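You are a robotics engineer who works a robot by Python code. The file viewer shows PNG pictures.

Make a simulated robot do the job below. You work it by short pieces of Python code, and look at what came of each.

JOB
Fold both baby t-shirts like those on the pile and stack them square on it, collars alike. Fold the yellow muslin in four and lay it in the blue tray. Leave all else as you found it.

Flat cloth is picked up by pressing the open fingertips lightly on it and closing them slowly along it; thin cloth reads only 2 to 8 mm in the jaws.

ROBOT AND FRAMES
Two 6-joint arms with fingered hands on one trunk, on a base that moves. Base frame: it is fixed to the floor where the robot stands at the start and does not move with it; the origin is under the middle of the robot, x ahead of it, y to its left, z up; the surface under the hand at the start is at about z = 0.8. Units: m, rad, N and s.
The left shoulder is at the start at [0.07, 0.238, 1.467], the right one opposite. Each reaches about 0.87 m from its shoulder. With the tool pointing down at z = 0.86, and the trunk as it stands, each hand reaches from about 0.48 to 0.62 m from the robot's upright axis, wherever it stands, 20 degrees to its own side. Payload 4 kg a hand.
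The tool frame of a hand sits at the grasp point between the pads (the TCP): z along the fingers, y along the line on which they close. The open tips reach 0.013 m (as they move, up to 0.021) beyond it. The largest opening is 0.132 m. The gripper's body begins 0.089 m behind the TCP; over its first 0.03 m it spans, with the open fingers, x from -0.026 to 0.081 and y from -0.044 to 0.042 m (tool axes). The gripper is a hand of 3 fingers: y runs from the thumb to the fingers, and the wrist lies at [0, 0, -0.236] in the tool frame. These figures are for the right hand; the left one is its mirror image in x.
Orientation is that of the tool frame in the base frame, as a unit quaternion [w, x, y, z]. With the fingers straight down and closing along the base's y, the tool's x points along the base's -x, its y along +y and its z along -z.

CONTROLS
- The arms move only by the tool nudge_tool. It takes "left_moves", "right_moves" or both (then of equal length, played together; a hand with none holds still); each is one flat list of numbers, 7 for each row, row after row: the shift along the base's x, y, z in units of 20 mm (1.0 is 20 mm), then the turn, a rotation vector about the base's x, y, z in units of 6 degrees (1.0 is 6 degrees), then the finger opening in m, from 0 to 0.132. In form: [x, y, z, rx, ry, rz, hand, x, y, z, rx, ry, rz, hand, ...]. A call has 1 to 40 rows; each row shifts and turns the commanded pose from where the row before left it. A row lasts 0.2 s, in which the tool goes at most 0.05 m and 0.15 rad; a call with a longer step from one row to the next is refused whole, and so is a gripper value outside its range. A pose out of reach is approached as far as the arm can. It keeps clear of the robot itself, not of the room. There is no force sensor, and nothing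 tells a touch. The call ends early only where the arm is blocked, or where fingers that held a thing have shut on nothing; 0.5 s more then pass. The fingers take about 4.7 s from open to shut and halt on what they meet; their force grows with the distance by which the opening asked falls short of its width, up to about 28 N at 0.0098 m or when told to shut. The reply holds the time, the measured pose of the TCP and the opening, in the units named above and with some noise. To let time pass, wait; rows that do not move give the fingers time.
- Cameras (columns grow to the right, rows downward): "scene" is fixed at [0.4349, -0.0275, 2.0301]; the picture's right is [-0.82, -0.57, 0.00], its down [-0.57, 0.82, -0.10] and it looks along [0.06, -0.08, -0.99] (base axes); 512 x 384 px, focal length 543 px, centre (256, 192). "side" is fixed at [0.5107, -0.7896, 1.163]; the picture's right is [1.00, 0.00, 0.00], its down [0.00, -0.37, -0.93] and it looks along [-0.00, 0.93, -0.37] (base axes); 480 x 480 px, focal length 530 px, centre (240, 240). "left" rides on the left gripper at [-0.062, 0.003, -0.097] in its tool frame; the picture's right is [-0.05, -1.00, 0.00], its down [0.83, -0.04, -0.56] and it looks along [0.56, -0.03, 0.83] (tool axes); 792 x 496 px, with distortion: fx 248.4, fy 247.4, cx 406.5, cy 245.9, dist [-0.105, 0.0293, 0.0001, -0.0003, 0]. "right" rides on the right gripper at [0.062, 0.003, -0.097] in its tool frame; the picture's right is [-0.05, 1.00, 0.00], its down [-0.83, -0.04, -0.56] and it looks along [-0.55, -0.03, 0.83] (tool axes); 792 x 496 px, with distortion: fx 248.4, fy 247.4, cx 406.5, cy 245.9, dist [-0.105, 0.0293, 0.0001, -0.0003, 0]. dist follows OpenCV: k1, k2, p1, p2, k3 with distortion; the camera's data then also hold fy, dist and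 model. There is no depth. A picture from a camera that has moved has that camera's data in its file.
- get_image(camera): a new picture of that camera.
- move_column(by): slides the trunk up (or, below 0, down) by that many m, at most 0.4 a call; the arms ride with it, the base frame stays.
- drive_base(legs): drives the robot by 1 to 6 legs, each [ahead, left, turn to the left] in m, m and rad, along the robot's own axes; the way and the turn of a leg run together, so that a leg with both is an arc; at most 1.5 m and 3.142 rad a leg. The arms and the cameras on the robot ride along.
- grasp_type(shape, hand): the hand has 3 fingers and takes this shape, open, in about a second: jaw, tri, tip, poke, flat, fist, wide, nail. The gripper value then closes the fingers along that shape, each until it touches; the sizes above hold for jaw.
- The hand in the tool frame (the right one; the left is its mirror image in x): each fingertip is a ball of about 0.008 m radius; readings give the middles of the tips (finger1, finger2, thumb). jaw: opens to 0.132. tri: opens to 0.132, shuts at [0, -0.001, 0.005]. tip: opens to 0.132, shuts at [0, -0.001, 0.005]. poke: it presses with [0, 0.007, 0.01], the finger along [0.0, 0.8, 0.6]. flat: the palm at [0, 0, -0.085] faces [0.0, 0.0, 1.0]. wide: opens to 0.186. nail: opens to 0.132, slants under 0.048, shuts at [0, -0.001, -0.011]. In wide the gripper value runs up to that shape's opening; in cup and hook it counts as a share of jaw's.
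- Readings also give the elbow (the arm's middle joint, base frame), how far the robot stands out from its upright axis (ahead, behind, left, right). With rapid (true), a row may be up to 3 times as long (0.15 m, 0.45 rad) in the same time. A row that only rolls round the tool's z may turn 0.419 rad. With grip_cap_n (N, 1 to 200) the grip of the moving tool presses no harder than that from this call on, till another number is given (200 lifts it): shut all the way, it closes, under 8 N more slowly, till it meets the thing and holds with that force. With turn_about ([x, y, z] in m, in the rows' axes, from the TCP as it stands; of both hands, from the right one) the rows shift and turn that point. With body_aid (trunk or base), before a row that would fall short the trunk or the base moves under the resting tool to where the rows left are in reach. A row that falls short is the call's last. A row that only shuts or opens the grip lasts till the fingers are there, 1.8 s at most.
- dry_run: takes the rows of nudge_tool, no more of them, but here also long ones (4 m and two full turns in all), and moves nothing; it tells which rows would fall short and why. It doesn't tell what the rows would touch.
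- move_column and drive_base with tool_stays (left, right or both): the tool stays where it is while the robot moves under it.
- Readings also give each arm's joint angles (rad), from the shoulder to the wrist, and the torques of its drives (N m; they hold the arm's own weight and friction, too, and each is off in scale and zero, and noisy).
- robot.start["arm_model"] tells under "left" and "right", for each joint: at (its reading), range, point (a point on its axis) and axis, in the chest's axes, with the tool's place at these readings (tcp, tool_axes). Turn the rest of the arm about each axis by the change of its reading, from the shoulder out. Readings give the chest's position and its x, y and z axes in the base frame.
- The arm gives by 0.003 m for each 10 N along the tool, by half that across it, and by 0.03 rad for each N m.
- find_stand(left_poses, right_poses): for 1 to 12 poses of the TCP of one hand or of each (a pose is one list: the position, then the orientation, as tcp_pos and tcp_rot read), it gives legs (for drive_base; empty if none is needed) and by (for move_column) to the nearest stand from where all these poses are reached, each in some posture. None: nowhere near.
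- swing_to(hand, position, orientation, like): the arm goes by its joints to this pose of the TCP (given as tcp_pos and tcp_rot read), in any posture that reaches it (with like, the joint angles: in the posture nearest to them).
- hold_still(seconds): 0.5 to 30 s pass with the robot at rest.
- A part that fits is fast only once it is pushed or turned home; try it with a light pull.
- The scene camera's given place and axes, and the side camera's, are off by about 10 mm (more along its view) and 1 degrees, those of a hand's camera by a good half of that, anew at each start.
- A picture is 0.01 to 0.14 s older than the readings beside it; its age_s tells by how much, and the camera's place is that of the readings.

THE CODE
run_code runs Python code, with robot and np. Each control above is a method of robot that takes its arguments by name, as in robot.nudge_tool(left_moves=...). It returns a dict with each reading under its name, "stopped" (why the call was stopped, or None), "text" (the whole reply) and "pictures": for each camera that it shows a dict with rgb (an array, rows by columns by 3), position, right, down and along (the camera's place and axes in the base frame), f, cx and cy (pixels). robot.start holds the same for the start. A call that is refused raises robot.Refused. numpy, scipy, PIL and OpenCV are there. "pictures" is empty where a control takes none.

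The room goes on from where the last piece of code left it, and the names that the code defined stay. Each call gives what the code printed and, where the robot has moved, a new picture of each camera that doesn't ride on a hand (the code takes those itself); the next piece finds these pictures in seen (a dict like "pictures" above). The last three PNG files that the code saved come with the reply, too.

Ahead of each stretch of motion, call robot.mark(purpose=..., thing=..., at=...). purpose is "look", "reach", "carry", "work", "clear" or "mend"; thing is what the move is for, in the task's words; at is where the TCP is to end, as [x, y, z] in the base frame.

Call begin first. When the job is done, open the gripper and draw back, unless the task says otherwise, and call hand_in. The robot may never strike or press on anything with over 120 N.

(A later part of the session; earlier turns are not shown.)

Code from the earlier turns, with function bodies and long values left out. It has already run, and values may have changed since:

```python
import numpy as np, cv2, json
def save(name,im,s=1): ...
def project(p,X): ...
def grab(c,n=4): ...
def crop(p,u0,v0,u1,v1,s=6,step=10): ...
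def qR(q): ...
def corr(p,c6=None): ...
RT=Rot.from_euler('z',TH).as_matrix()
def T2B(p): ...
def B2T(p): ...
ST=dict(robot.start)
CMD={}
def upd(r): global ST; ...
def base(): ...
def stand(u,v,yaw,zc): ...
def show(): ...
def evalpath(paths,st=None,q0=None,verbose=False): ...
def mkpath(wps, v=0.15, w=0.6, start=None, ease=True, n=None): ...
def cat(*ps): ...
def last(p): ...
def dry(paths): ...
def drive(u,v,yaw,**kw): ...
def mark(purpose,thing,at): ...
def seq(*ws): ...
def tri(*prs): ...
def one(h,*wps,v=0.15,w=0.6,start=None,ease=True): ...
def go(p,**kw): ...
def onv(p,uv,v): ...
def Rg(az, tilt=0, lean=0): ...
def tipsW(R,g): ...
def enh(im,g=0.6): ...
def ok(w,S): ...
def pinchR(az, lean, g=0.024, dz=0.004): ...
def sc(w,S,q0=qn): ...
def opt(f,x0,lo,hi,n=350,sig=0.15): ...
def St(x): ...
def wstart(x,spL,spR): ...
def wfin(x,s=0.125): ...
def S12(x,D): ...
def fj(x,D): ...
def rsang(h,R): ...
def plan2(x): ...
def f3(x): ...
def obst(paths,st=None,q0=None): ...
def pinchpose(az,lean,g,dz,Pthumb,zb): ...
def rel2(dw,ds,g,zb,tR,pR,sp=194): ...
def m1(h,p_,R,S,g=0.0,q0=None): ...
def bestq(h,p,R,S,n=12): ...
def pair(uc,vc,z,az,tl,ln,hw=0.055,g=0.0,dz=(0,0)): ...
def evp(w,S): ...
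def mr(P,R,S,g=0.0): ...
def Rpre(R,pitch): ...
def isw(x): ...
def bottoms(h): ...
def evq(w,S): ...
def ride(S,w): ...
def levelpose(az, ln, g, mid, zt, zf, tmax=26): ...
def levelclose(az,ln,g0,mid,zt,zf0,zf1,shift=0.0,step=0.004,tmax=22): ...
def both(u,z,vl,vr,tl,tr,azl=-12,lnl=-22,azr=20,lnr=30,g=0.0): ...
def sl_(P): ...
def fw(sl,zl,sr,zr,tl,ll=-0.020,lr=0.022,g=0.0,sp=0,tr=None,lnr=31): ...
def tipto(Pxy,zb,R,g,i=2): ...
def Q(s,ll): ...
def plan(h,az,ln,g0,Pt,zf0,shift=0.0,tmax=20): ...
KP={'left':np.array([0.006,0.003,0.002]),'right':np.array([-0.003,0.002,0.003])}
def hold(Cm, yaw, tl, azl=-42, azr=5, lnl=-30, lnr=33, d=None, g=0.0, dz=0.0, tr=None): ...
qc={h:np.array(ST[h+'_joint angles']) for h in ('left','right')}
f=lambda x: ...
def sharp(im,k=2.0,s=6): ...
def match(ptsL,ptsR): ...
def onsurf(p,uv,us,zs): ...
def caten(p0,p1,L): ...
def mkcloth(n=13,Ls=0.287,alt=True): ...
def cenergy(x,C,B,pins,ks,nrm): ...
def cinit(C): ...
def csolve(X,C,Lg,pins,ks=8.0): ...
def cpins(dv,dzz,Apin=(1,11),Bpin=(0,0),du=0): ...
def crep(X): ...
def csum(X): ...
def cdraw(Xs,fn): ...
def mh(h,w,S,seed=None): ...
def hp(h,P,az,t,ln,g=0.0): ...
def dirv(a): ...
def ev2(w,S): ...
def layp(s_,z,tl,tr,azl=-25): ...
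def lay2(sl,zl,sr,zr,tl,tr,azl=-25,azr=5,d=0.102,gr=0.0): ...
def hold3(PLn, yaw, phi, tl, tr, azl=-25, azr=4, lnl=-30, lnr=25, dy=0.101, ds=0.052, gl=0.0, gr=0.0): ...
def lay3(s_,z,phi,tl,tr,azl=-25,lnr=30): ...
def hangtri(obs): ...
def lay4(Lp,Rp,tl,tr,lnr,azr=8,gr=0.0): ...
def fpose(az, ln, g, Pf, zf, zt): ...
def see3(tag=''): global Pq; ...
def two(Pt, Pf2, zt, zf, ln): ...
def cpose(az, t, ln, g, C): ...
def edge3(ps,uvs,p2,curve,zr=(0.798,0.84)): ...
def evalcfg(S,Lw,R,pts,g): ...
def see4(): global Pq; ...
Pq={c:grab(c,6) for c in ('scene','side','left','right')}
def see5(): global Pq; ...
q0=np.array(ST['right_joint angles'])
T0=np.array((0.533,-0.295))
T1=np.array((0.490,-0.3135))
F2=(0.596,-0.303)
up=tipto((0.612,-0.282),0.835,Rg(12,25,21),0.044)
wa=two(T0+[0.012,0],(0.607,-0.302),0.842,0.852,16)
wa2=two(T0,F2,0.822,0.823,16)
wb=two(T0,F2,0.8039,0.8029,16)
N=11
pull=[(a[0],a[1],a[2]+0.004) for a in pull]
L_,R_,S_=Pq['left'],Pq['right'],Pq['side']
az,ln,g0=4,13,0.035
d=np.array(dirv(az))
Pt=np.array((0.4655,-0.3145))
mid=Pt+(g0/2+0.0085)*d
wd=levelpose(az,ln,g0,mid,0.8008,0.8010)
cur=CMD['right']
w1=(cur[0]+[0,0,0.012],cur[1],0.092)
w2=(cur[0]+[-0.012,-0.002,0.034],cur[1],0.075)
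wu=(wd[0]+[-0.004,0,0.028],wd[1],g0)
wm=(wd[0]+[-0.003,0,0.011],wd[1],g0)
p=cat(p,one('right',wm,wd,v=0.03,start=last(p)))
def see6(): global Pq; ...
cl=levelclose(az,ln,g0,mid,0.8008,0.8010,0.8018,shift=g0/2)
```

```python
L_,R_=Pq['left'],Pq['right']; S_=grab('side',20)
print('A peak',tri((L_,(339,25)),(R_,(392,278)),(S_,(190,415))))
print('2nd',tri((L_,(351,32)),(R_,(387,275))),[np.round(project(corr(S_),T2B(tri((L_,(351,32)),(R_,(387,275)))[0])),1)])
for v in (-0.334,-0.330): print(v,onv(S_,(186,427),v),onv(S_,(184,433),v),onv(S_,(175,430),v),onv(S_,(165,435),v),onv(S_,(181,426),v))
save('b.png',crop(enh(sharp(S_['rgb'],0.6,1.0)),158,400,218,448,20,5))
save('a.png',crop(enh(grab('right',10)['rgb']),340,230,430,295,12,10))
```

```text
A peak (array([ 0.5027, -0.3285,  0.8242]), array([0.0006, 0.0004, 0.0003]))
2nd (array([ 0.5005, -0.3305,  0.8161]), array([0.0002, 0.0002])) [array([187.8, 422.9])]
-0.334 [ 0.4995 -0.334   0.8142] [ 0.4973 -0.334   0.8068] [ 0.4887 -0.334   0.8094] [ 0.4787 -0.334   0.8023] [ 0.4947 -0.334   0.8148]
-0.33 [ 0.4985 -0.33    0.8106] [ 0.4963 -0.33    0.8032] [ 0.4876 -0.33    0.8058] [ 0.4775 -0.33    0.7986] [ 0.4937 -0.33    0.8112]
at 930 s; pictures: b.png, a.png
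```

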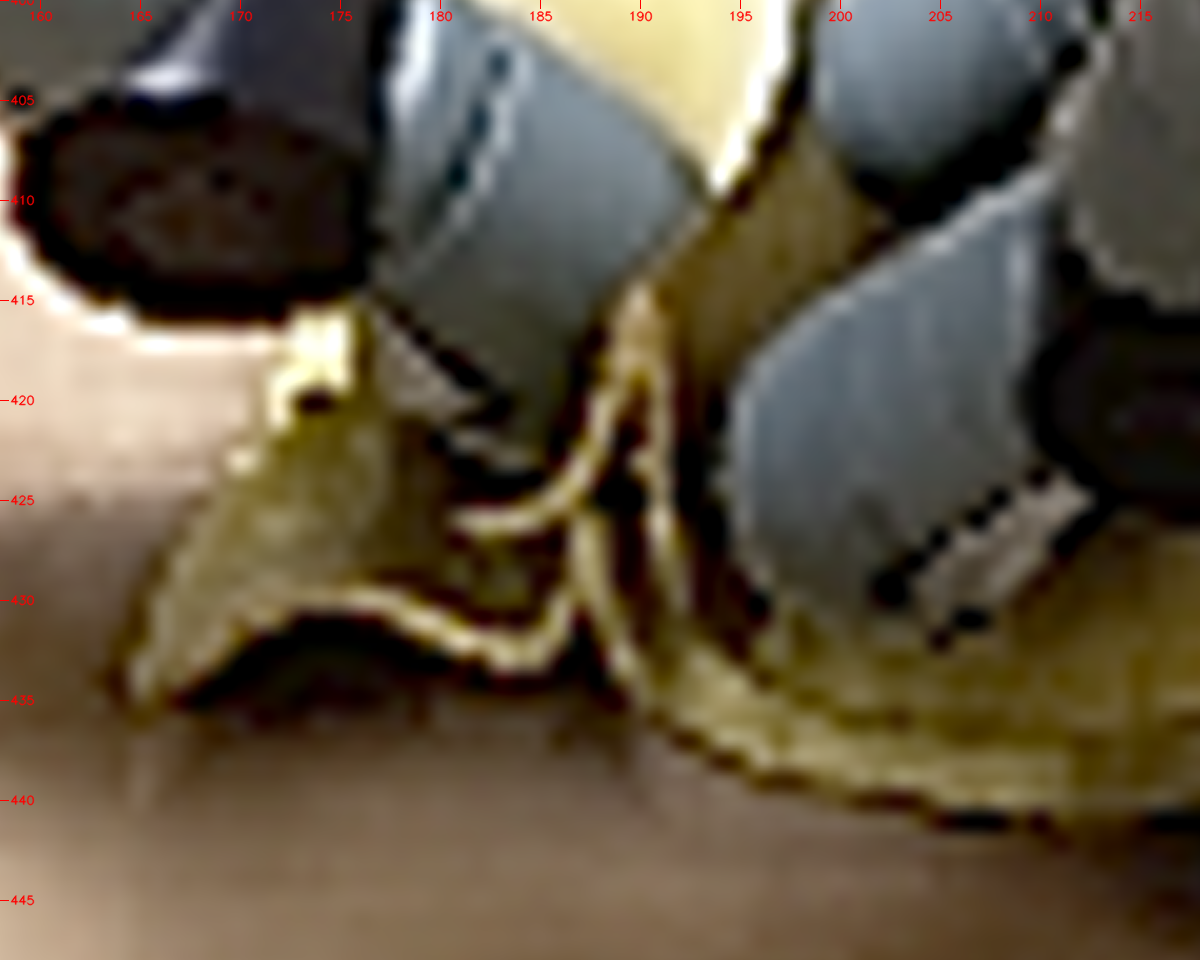

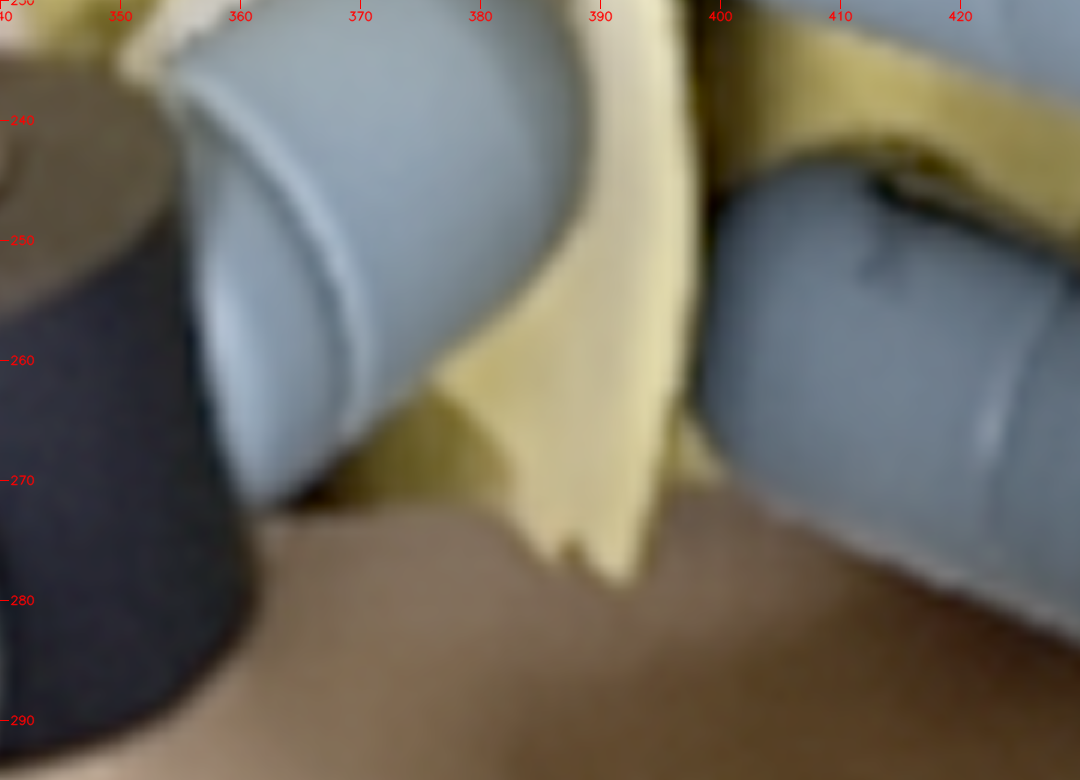

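```python
c2=[(c[0]+[0.0005*(i+1),0,-0.0005*min(i+1,3)],c[1],c[2]) for i,c in enumerate(cl[6:9])]; c2+=[c2[-1]]*2
go({'right':c2}); see6()
```

```text
right hand would fall short: row 3 (row 3: the arm would meet the robot's body; short by 0.002 m and 0.052 rad; the last pose is in reach with the trunk moved by 0.05 m; with body_aid the robot looks for a place from which the rows are in reach)
right fingertips at the last pose, as now bent (base frame): [[0.482, -0.359, 0.814], [0.479, -0.383, 0.809], [0.461, -0.369, 0.808]]
Traceback (most recent call last):
  File "code419", line 2, in <module>
    go({'right':c2}); see6()
    ~~^^^^^^^^^^^^^^
  File "code27", line 5, in go
    if not t.startswith('every'): print(t); raise RuntimeError('dry')
                                            ^^^^^^^^^^^^^^^^^^^^^^^^^
RuntimeError: dry
at 930 s; pictures: scene, side
```

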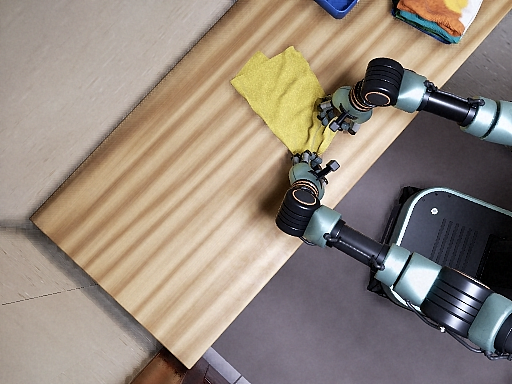

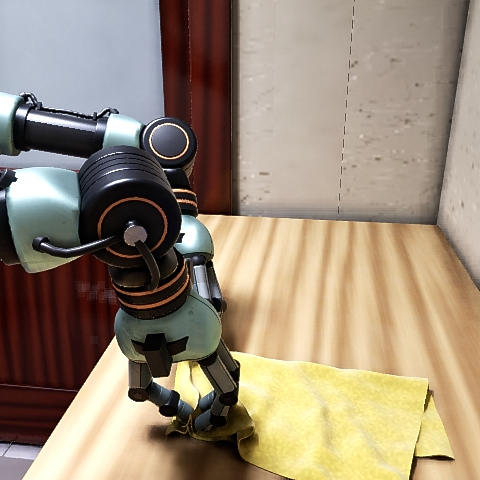

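```python
cur=CMD['right']; d3=np.r_[d,0]
c2=[(cur[0]+d3*0.0025*k+[0,0,-0.0005*k],cur[1],g_) for k,g_ in ((1,0.008),(2,0.004),(3,0.0))]; c2+=[c2[-1]]*2
go({'right':c2}); see6()
```

```text
rows 5 {'err': np.float64(0.0001), 'marL': np.float64(1.0), 'marR': np.float64(0.02), 'dq': np.float64(0.01), 'arms': np.float64(0.035), 'wall': np.float64(0.239), 'table': np.float64(0.064)}
[[ 0.5177 -0.2998  0.8069]
 [ 0.5196 -0.3238  0.8028]
 [ 0.5026 -0.3135  0.8044]] 0.0067
at 931 s; pictures: scene, side, a.png, b.png
```

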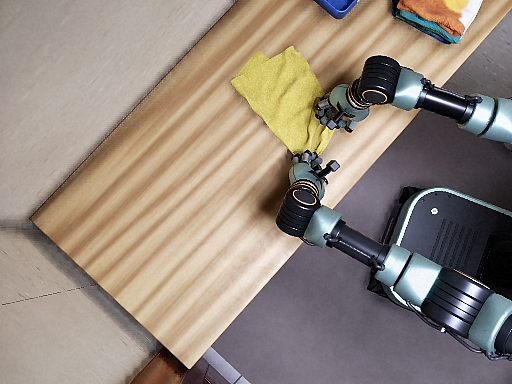

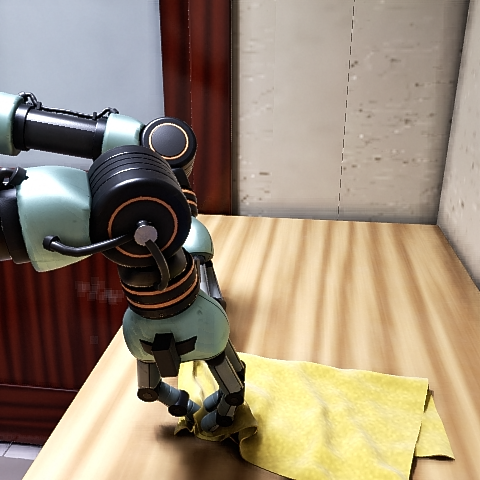

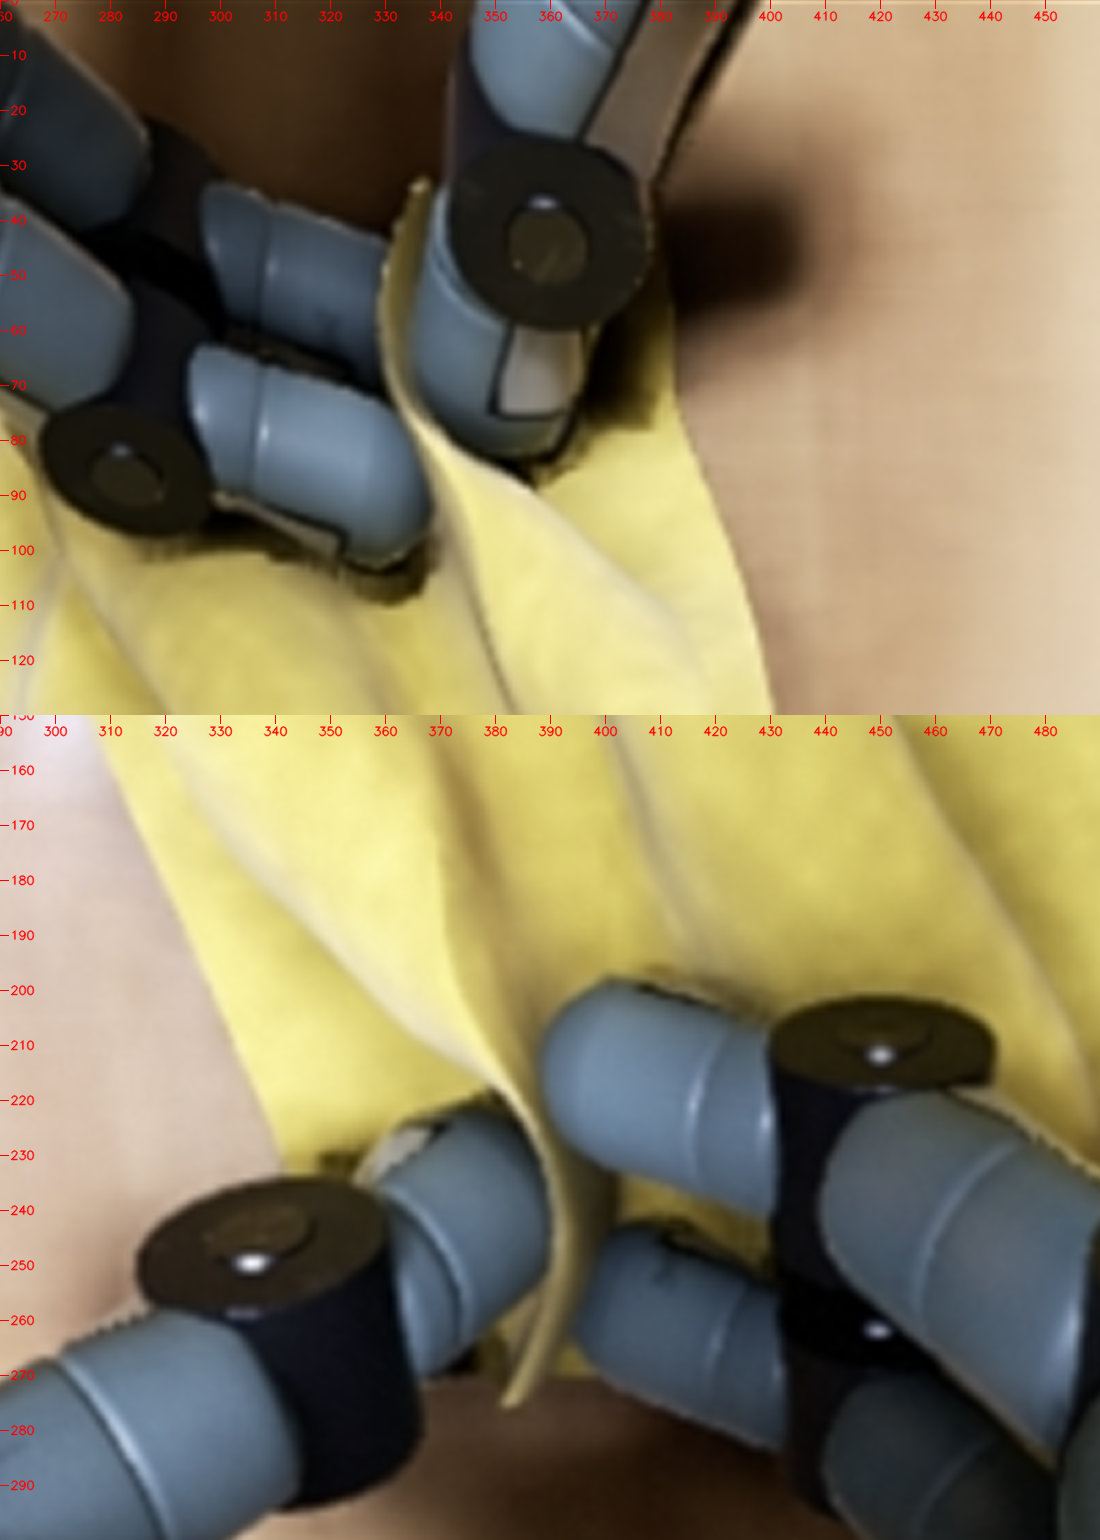

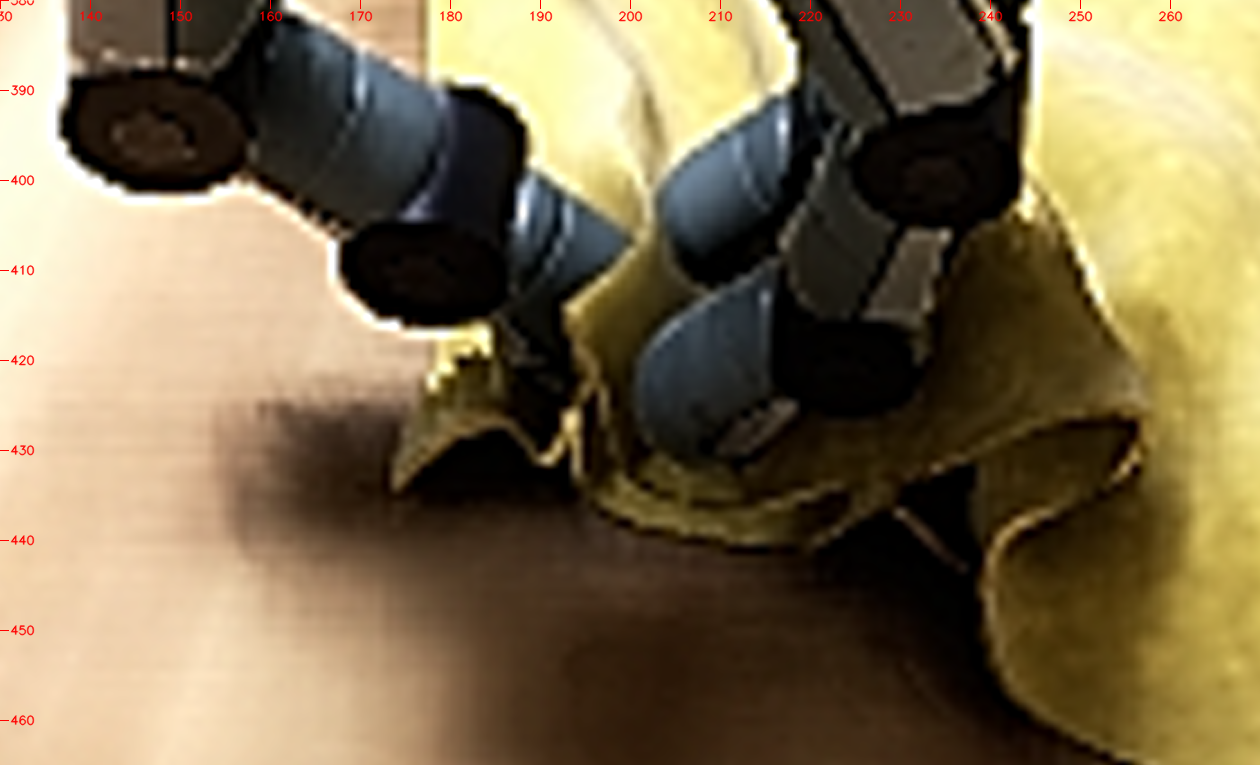

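```python
upd(robot.hold_still(seconds=0.5)); print(ST['right_gripper_width'],bottoms('right'))
cur=CMD['right']
w1=(cur[0]+[0.001,0,0.008],cur[1],0.0); w2=hp('right',(0.516,-0.313,0.845),4,8,17)
mark('carry','yellow muslin',w2[0])
go(one('right',w1,w2,v=0.03,w=0.2)); upd(robot.hold_still(seconds=0.5))
see6(); save('b.png',crop(sharp(Pq['side']['rgb'],0.6,1.0),140,360,290,470,8.5,10))
```

```text
0.0067 [[ 0.5169 -0.3004  0.8068]
 [ 0.5197 -0.3238  0.8028]
 [ 0.5027 -0.3135  0.8044]]
rows 7 {'err': np.float64(0.0001), 'marL': np.float64(1.0), 'marR': np.float64(0.03), 'dq': np.float64(0.02), 'arms': np.float64(0.038), 'wall': np.float64(0.239), 'table': np.float64(0.064)}
[[ 0.5209 -0.3007  0.8394]
 [ 0.5222 -0.3244  0.8324]
 [ 0.509  -0.3138  0.8356]] 0.0021
at 934 s; pictures: scene, side, a.png, b.png
```

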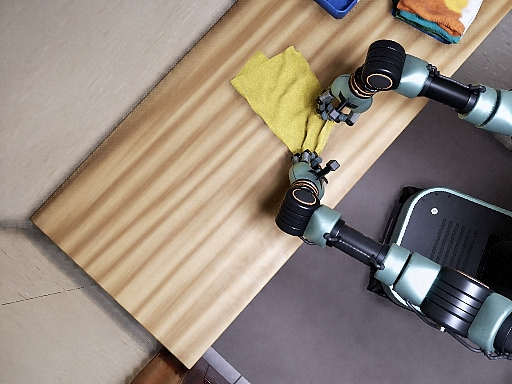

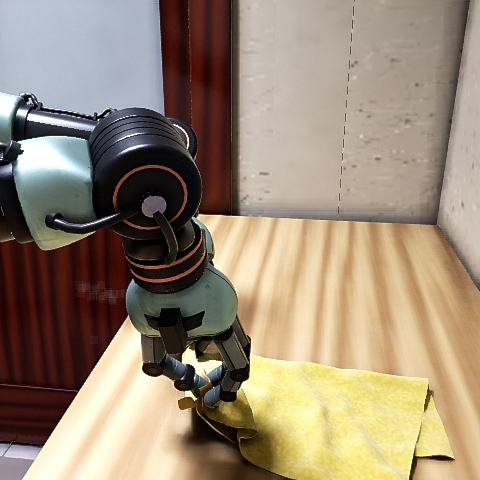

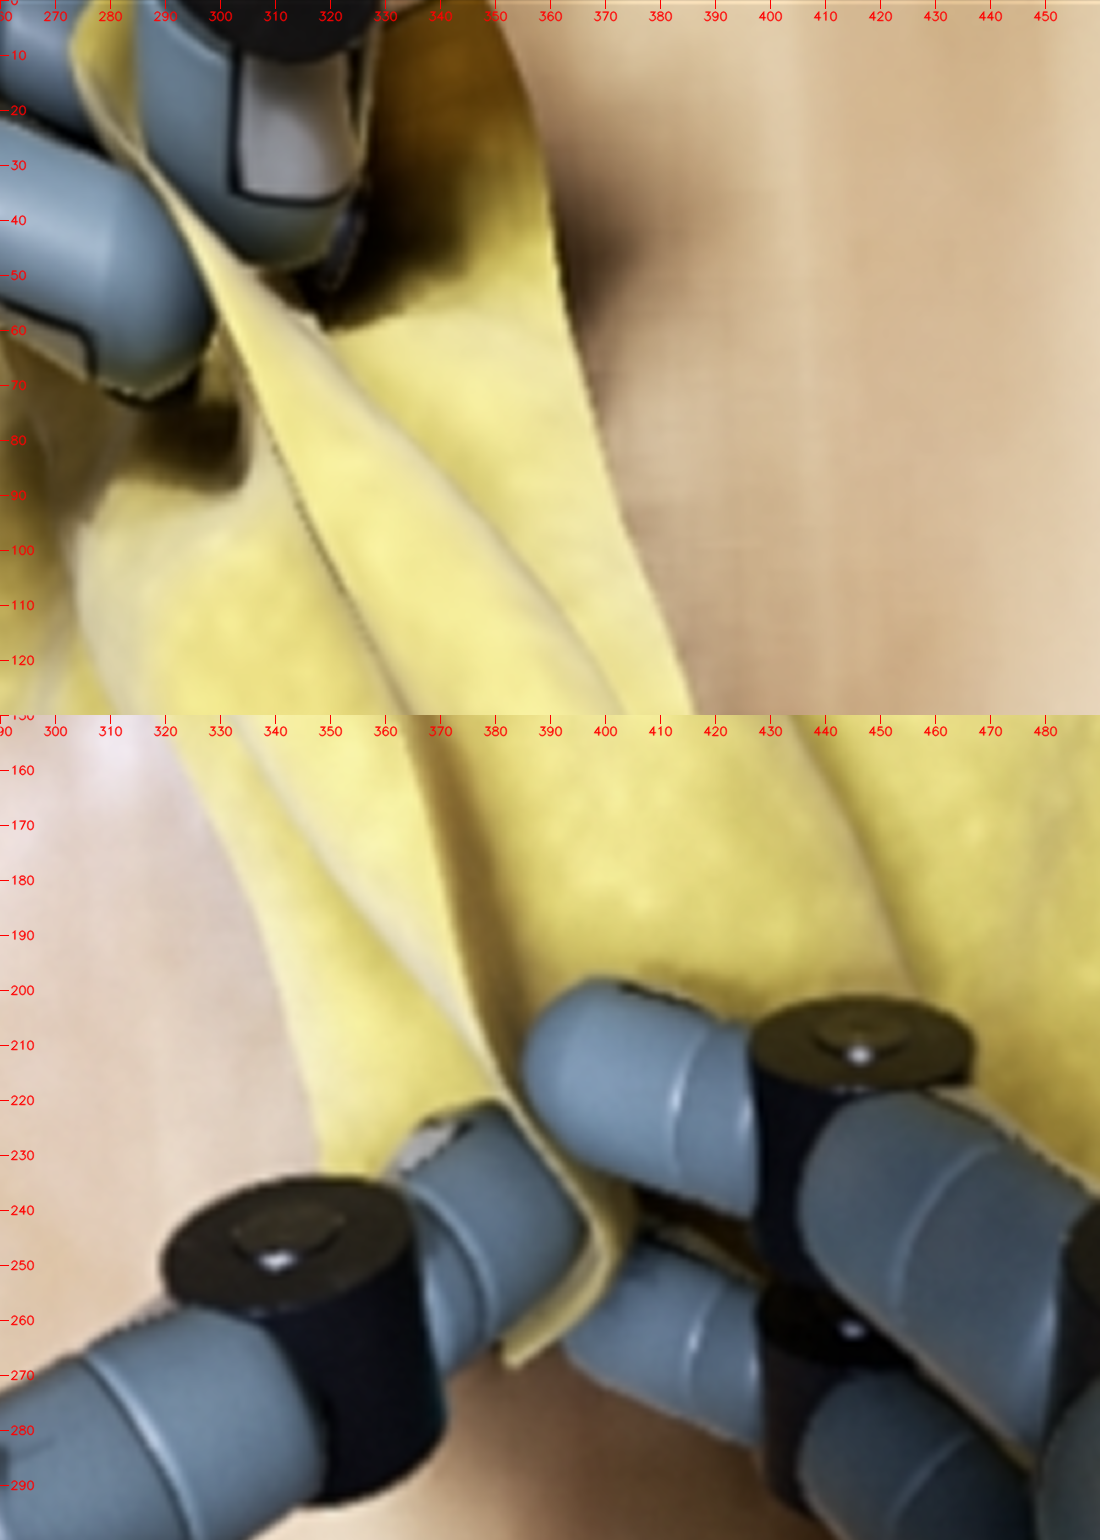

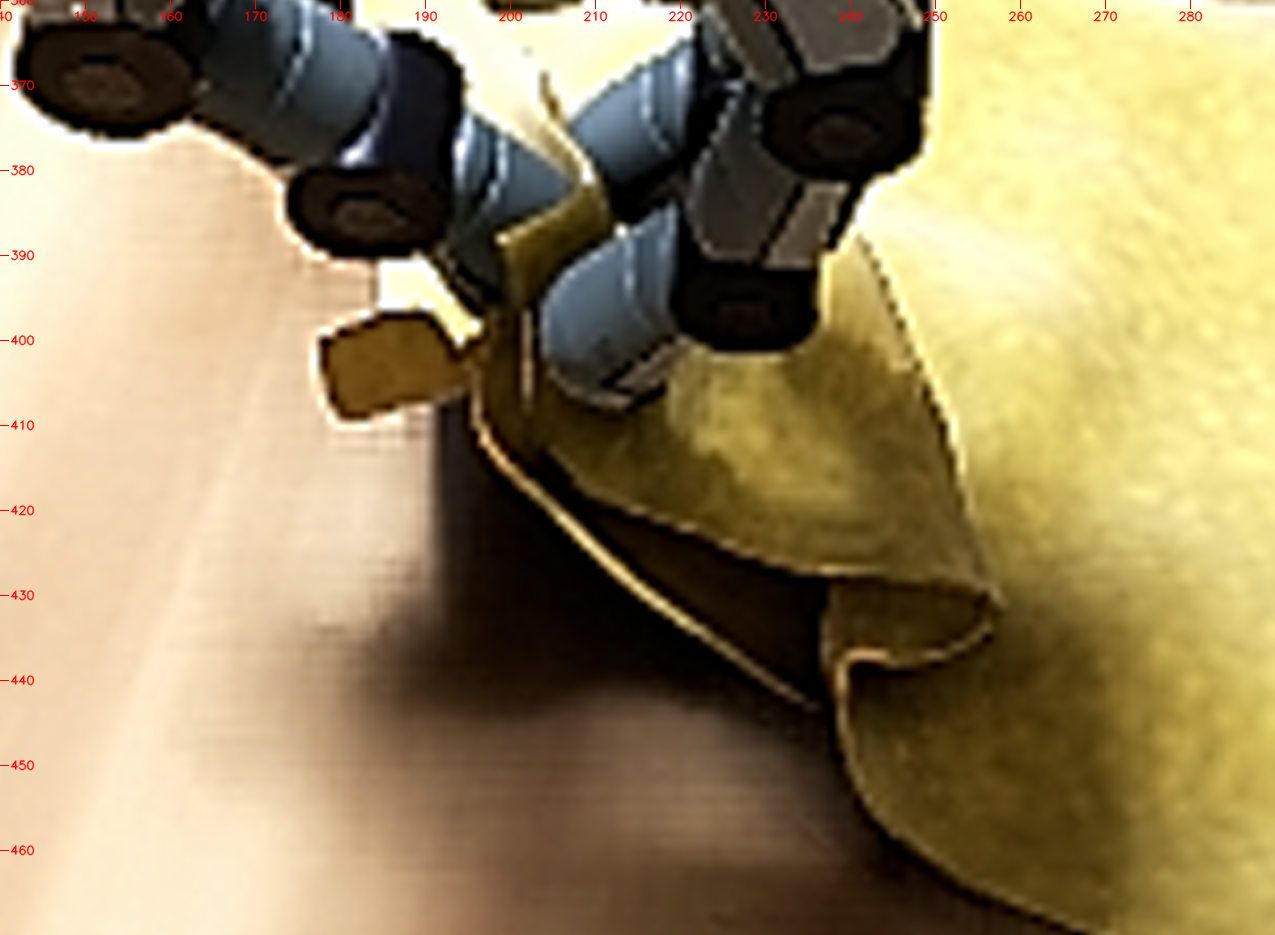

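```python
HK=dict(dy=0.103,ds=0.038)
print(qc if 'qc' in globals() else None)
def T_(S,ws): return [ev2(w,S)[:4] for w in ws]
hang=hold3((0.488,-0.177,1.158),20.3,90,44,27,azl=-28,lnr=30,**HK)
app=[hold3(P_,0,90,tl,tr,azl=al,lnr=32,**HK) for P_,tl,tr,al in (((0.612,-0.558,1.152),43,27,-32),((0.594,-0.560,1.136),41,26,-36),((0.592,-0.560,1.098),36,23,-40))]
comb=[hold3(P_,0,ph,tl,tr,azl=-42,lnr=32,**HK) for P_,ph,tl,tr in (((0.728,-0.58,1.062),100,32,20),((0.772,-0.58,1.013),105,31,21),((0.800,-0.58,0.966),108,34,24))]
for zc in (1.32,1.38,1.44,1.48):
    print(zc,'hang',T_(stand(-0.099,-0.412,20.3,zc),[hang]),'app',T_(stand(0.012,-0.572,0,zc),app),'comb',T_(stand(0.102,-0.592,0,zc),comb))
```

```text
{'left': array([ 0.648, -0.178,  0.   ,  1.768,  0.681, -1.948, -0.047]), 'right': array([ 0.545, -0.162,  0.   ,  2.025,  0.403, -1.939,  0.394])}
1.32 hang [(0.02, 0.14, 0.0002, 0.069)] app [(0.0, 0.11, 0.0001, 0.07), (0.01, 0.1, 0.0001, 0.07), (0.04, 0.12, 0.0, 0.07)] comb [(0.12, 0.17, 0.0, 0.069), (0.17, 0.2, 0.0001, 0.069), (0.2, 0.21, 0.0, 0.068)]
1.38 hang [(-0.01, 0.12, 0.0, 0.069)] app [(-0.03, 0.1, 0.0001, 0.07), (-0.03, 0.08, 0.0001, 0.07), (0.02, 0.09, 0.0, 0.07)] comb [(0.11, 0.15, 0.0001, 0.069), (0.18, 0.19, 0.0, 0.068), (-0.16, 0.21, 0.0012, 0.069)]
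1.44 hang [(-0.03, 0.09, 0.0, 0.069)] app [(-0.05, 0.08, 0.0, 0.07), (-0.04, 0.06, 0.0, 0.07), (0.0, 0.08, 0.0, 0.07)] comb [(0.11, 0.14, 0.0002, 0.069), (0.19, 0.19, 0.0001, 0.068), (-0.23, 0.23, 0.0324, 0.081)]
1.48 hang [(-0.03, 0.08, 0.0, 0.069)] app [(-0.05, 0.07, 0.0, 0.07), (-0.04, 0.06, 0.0, 0.07), (0.0, 0.07, 0.0001, 0.07)] comb [(0.12, 0.14, 0.0, 0.069), (-0.07, 0.2, 0.0053, 0.071), (0.08, -0.16, 0.0464, 0.089)]
at 934 s; pictures: none, as the robot has not moved
```

```python
ks=[hold3((0.480,-0.208,0.885),-2,10,22,12,azl=-17,azr=5,lnr=20,**HK),
    hold3((0.497,-0.200,0.975),6,55,29,18,azl=-22,lnr=25,**HK),
    hold3((0.497,-0.188,1.075),14,82,37,23,azl=-26,lnr=28,**HK),hang]
print([ev2(w,base())[:4] for w in ks])
for w in ks: print(np.round(w['right'][0]+w['right'][1]@KP['right'],3))
p=mkpath(seq(*ks),v=0.12,w=0.4); print(evalpath(p)[0],dry(p)[:60])
```

```text
[(0.07, 0.04, 0.0, 0.049), (0.05, 0.08, 0.0001, 0.059), (0.04, 0.11, 0.0, 0.065), (0.02, 0.14, 0.0001, 0.069)]
[ 0.514 -0.312  0.878]
[ 0.529 -0.3    0.944]
[ 0.527 -0.287  1.037]
[ 0.524 -0.274  1.12 ]
{'err': np.float64(0.0002), 'marL': np.float64(0.02), 'marR': np.float64(0.04), 'dq': np.float64(0.11), 'arms': np.float64(0.048), 'wall': np.float64(0.24), 'table': np.float64(0.074)} every row is in reach
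left fingertips at the last pose, as n
at 934 s; pictures: scene, side
```

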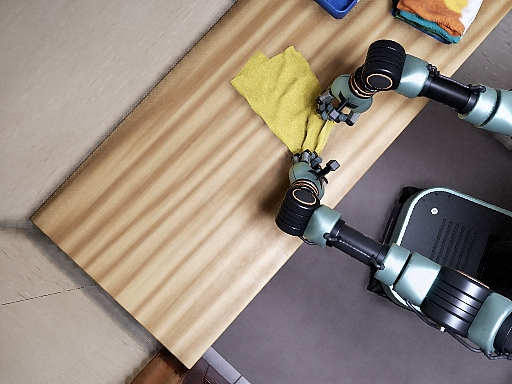

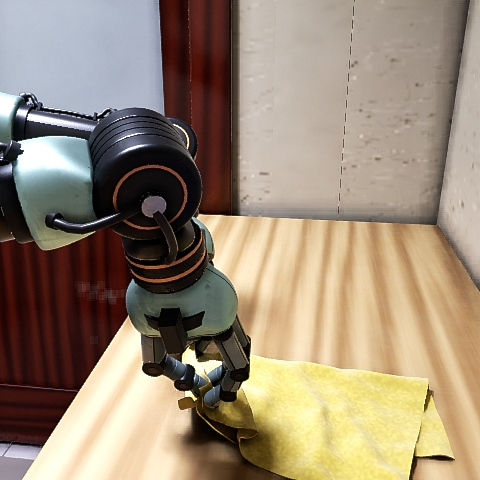

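```python
mark('carry','yellow muslin',hang['right'][0])
go(p); upd(robot.hold_still(seconds=1.5))
H1={c:grab(c,6) for c in ('side','left','right')}
def lpin(): 
    R_l=RT.T@qR(ST['left_tcp_rot']); return B2T(ST['left_tcp_pos'])+R_l@KP['left']
H1pin=lpin(); print(np.round(H1pin,4),ST['right_gripper_width'])
save('a.png',np.vstack([H1['left']['rgb'],H1['right']['rgb']]),1.5)
save('b.png',crop(H1['side'],100,60,330,420,3.6,20))
```

```text
rows 16 {'err': np.float64(0.0002), 'marL': np.float64(0.02), 'marR': np.float64(0.04), 'dq': np.float64(0.11), 'arms': np.float64(0.048), 'wall': np.float64(0.24), 'table': np.float64(0.074)}
[ 0.4886 -0.1779  1.1574] 0.0013
at 939 s; pictures: scene, side, a.png, b.png
```

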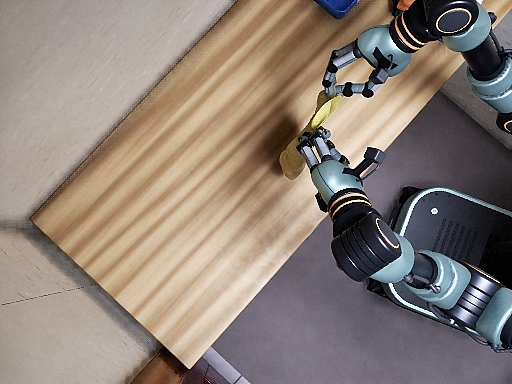

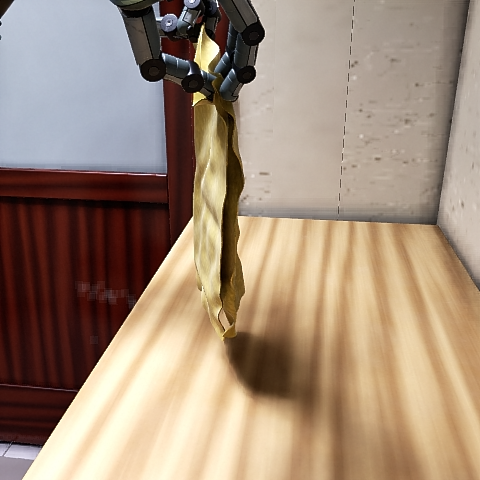

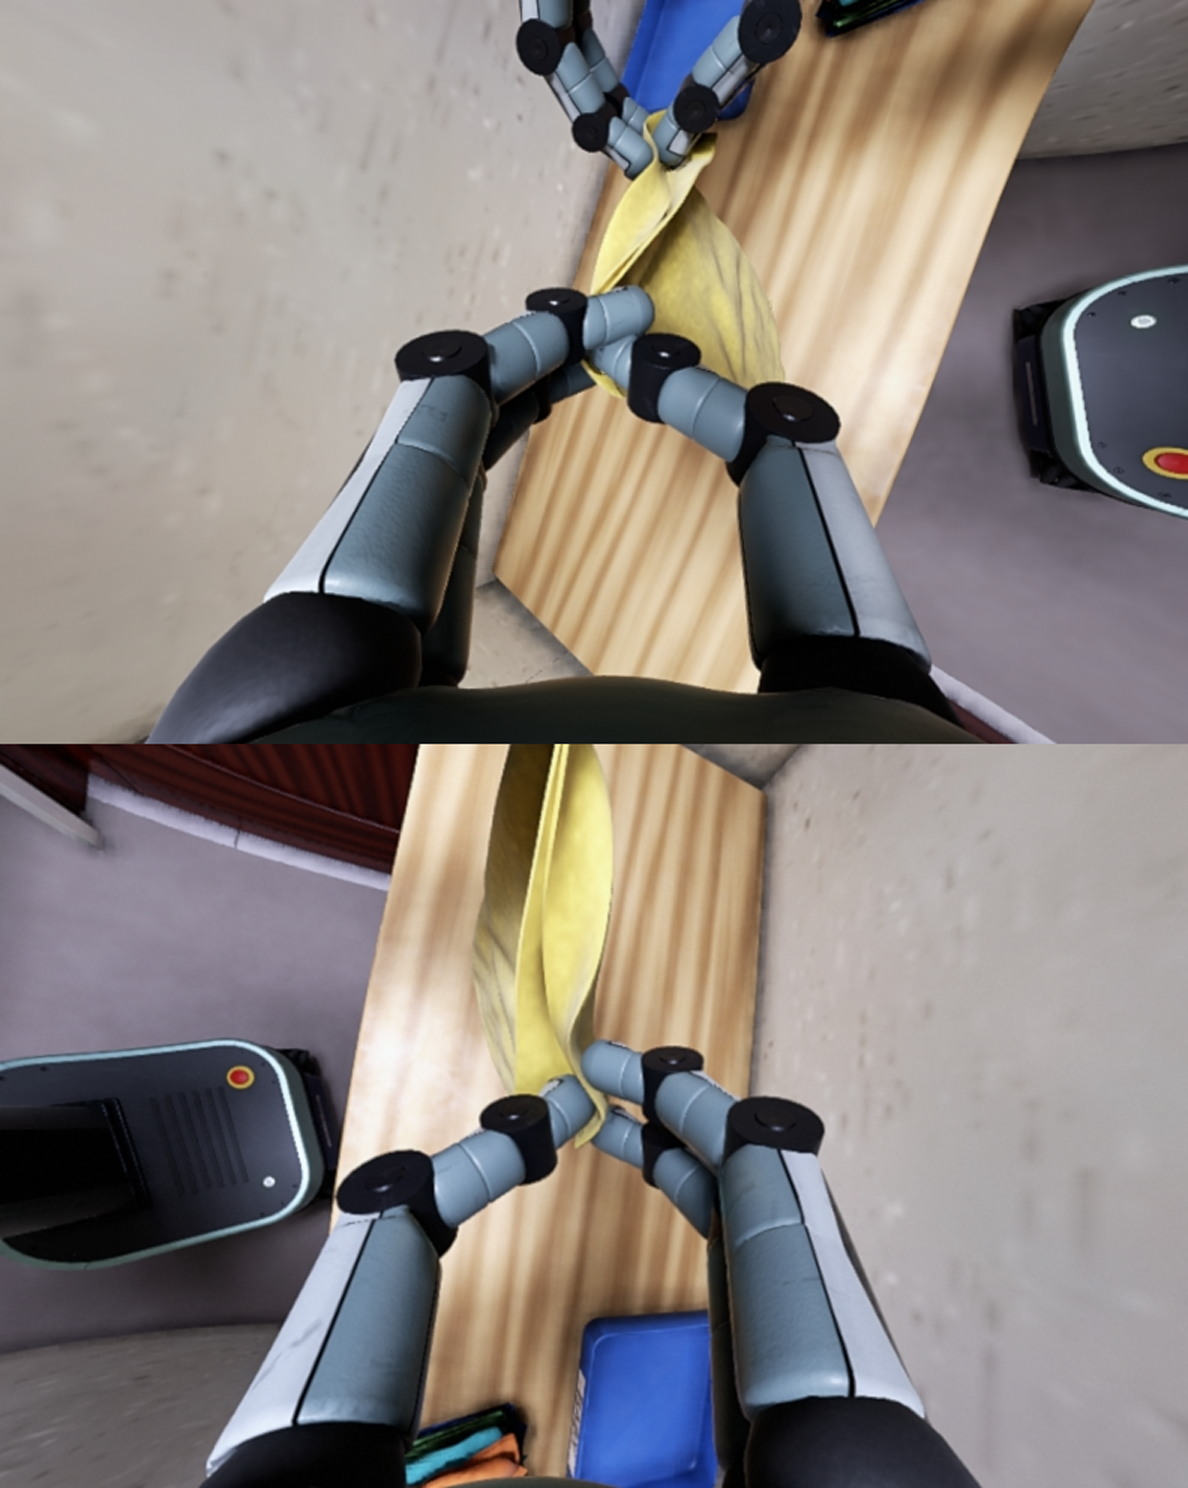

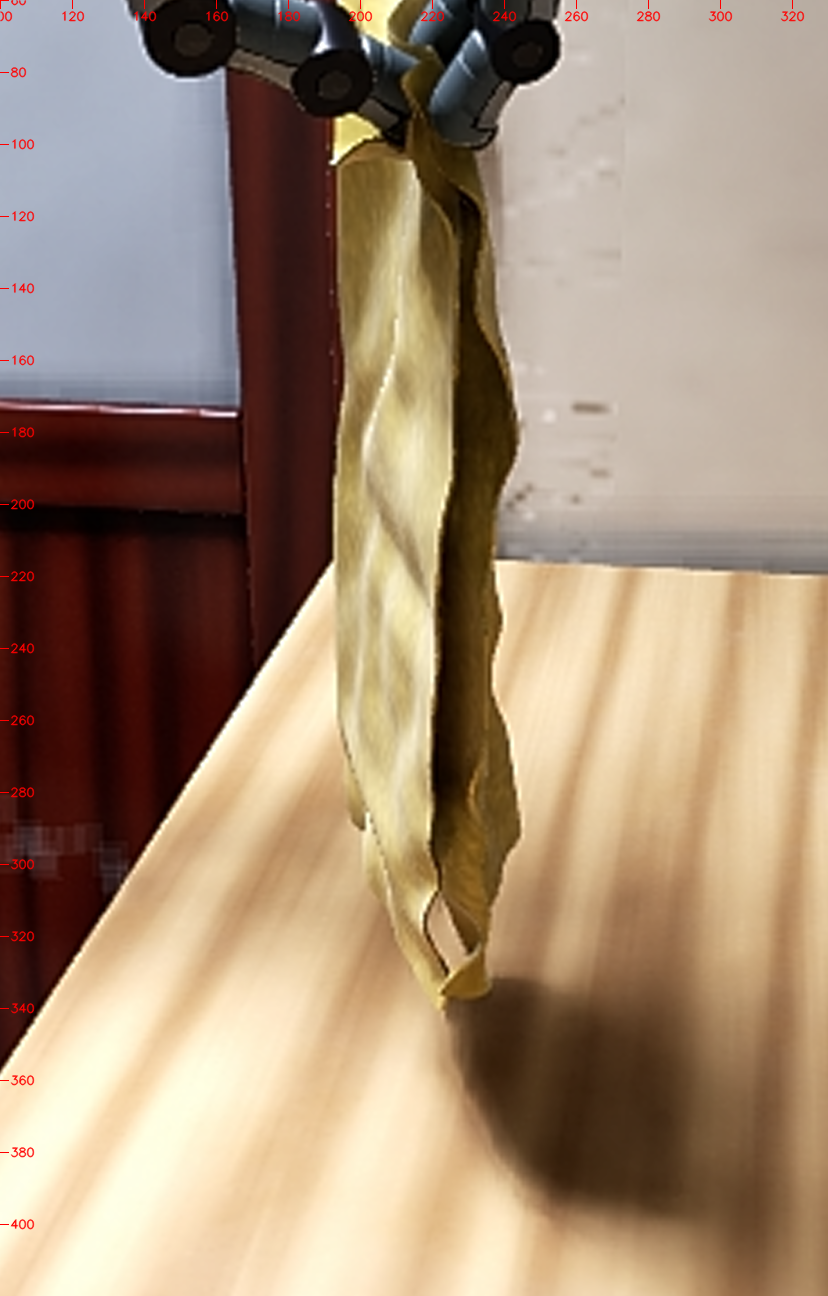

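```python
save('a.png',crop(sharp(grab('side',12)['rgb'],0.6,1.0),185,265,255,350,12,10))
St=stand(0.102,-0.592,0,1.32)
def RW(P_,ph,tl,tr,azl,lnl,lnr,azr=4): return hold3(P_,0,ph,tl,tr,azl=azl,azr=azr,lnl=lnl,lnr=lnr,**HK)
comb=[RW((0.728,-0.578,1.062),100,32,20,-42,-30,32),RW((0.772,-0.578,1.013),105,31,21,-42,-30,32),RW((0.800,-0.578,0.966),108,34,24,-42,-30,32),RW((0.826,-0.578,0.975),112,40,32,-42,-30,32)]
ret=[RW((0.815,-0.578,0.950),97,37,29,-40,-30,31),RW((0.778,-0.578,0.925),68,29,22,-34,-30,28),RW((0.738,-0.578,0.888),42,22,15,-27,-30,25),RW((0.706,-0.578,0.848),20,18,11,-22,-30,22),RW((0.699,-0.578,0.828),5,18,10,-20,-30,20)]
for w in comb+ret:
    print(np.round(w['left'][0]+w['left'][1]@KP['left'],3),np.round(w['right'][0]+w['right'][1]@KP['right'],3),ev2(w,St),obst({'left':[w['left']]},St,qc),obst({'right':[w['right']]},St,qc))
```

```text
[ 0.728 -0.578  1.062] [ 0.721 -0.681  1.025] (0.12, 0.17, 0.0, 0.069, 0.021, 0.206) {'pile': 0.201, 'tray': 0.209} {'pile': 0.12, 'tray': 0.167}
[ 0.772 -0.578  1.013] [ 0.762 -0.681  0.976] (0.17, 0.19, 0.0001, 0.069, 0.021, 0.214) {'pile': 0.203, 'tray': 0.161} {'pile': 0.125, 'tray': 0.121}
[ 0.8   -0.578  0.966] [ 0.788 -0.681  0.93 ] (0.2, 0.2, 0.0, 0.068, 0.021, 0.166) {'pile': 0.205, 'tray': 0.108} {'pile': 0.117, 'tray': 0.076}
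[ 0.826 -0.578  0.975] [ 0.812 -0.681  0.94 ] (0.22, 0.18, 0.0, 0.069, 0.021, 0.17) {'pile': 0.227, 'tray': 0.113} {'pile': 0.112, 'tray': 0.078}
[ 0.815 -0.578  0.95 ] [ 0.81  -0.681  0.912] (0.21, 0.19, 0.0001, 0.069, 0.021, 0.146) {'pile': 0.21, 'tray': 0.09} {'pile': 0.11, 'tray': 0.052}
[ 0.778 -0.578  0.925] [ 0.792 -0.681  0.89 ] (0.16, 0.19, 0.0001, 0.069, 0.021, 0.13) {'pile': 0.17, 'tray': 0.08} {'pile': 0.113, 'tray': 0.042}
[ 0.738 -0.578  0.888] [ 0.766 -0.681  0.863] (0.09, 0.18, 0.0002, 0.06, 0.021, 0.108) {'pile': 0.125, 'tray': 0.063} {'pile': 0.106, 'tray': 0.035}
[ 0.706 -0.578  0.848] [ 0.742 -0.681  0.835] (0.04, 0.15, 0.0002, 0.052, 0.021, 0.084) {'pile': 0.093, 'tray': 0.023} {'pile': 0.082, 'tray': 0.026}
[ 0.699 -0.578  0.828] [ 0.737 -0.681  0.825] (0.02, 0.14, 0.0, 0.049, 0.021, 0.07) {'pile': 0.076, 'tray': 0.006} {'pile': 0.077, 'tray': 0.023}
at 939 s; pictures: a.png
```

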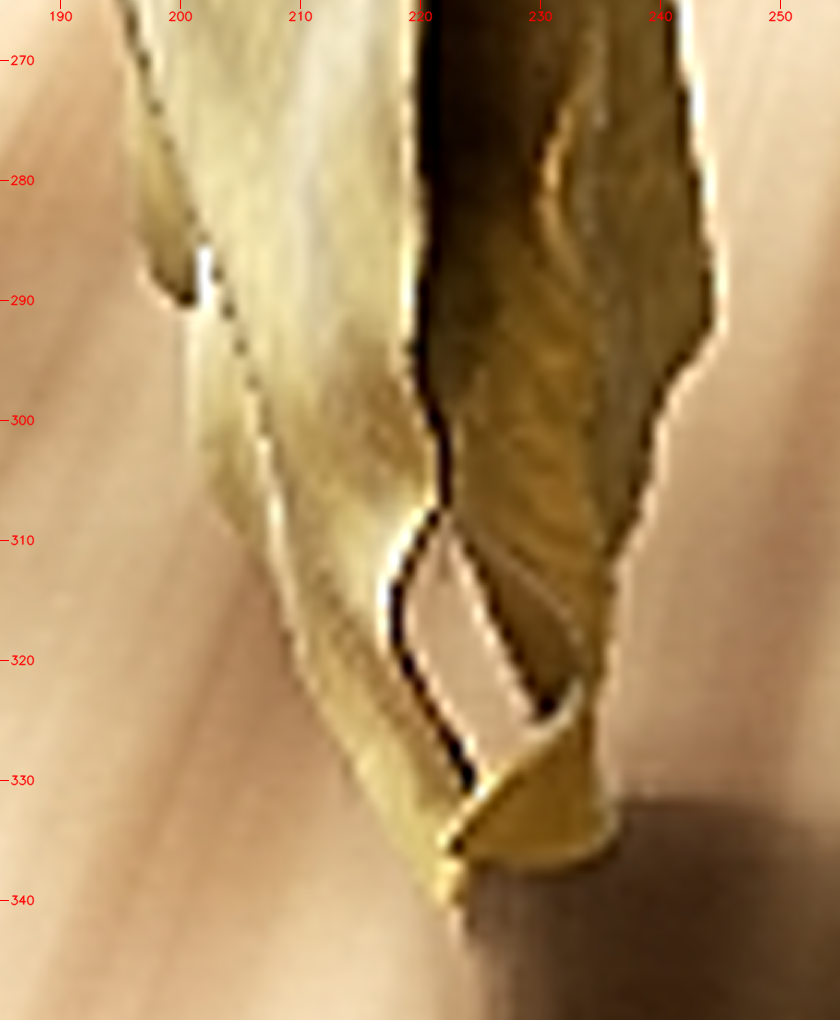

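```python
mark('carry','yellow muslin',[0.644,-0.658,1.12])
r=drive(0.012,-0.572,0); print(r['stopped']); upd(robot.hold_still(seconds=0.6)); show(); print(np.round(lpin(),4))
app=[hold3(P_,0,90,tl,tr,azl=al,lnr=32,**HK) for P_,tl,tr,al in (((0.620,-0.558,1.152),43,27,-32),((0.606,-0.560,1.136),41,26,-36),((0.604,-0.560,1.098),36,23,-40))]
p=mkpath(seq(*app),v=0.07,w=0.3); print(evalpath(p)[0],dry(p)[:50],obst(p))
H2={c:grab(c,3) for c in ('left','right')}
save('a.png',np.vstack([H2['left']['rgb'],H2['right']['rgb']]),1.5)
```

```text
None
t 942.4 chest [ 0.017 -0.574  1.319] yaw 0.9 travel [-0.765, 0.175] out [0.66, 0.27, 0.3, 0.3]
left [ 0.6381 -0.5505  1.1598] err [-0.3  0.9  0.2] rot err 0.000 w 0.0 tips [[-0.0118, -0.0043, -0.0002], [0.0121, 0.0093, 0.0049], [-0.0002, -0.0011, -0.0003]] 
   q [0.663, -0.25, 0.0, 1.754, 0.456, -1.768, 0.07] tau [14.24, -4.44, -0.25, 3.71, 0.39, 0.48, 0.03]
right [ 0.6439 -0.6517  1.121 ] err [-0.5  1.4  0.1] rot err 0.000 w 0.0 tips [[0.0128, 0.0058, 0.0037], [-0.0126, 0.0057, 0.0037], [-0.0002, -0.0061, 0.0025]] 
   q [0.679, -0.127, 0.0, 1.731, 0.387, -1.873, 0.335] tau [14.52, -1.18, -0.41, 5.11, 0.09, 0.37, 0.04]
[ 0.6438 -0.5472  1.1573]
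{'err': np.float64(0.0002), 'marL': np.float64(0.0), 'marR': np.float64(0.11), 'dq': np.float64(0.06), 'arms': np.float64(0.069), 'wall': np.float64(0.04), 'table': np.float64(0.194)} every row is in reach
left fingertips at the last  {'pile': 0.146, 'tray': 0.198}
at 944 s; pictures: scene, side, a.png
```

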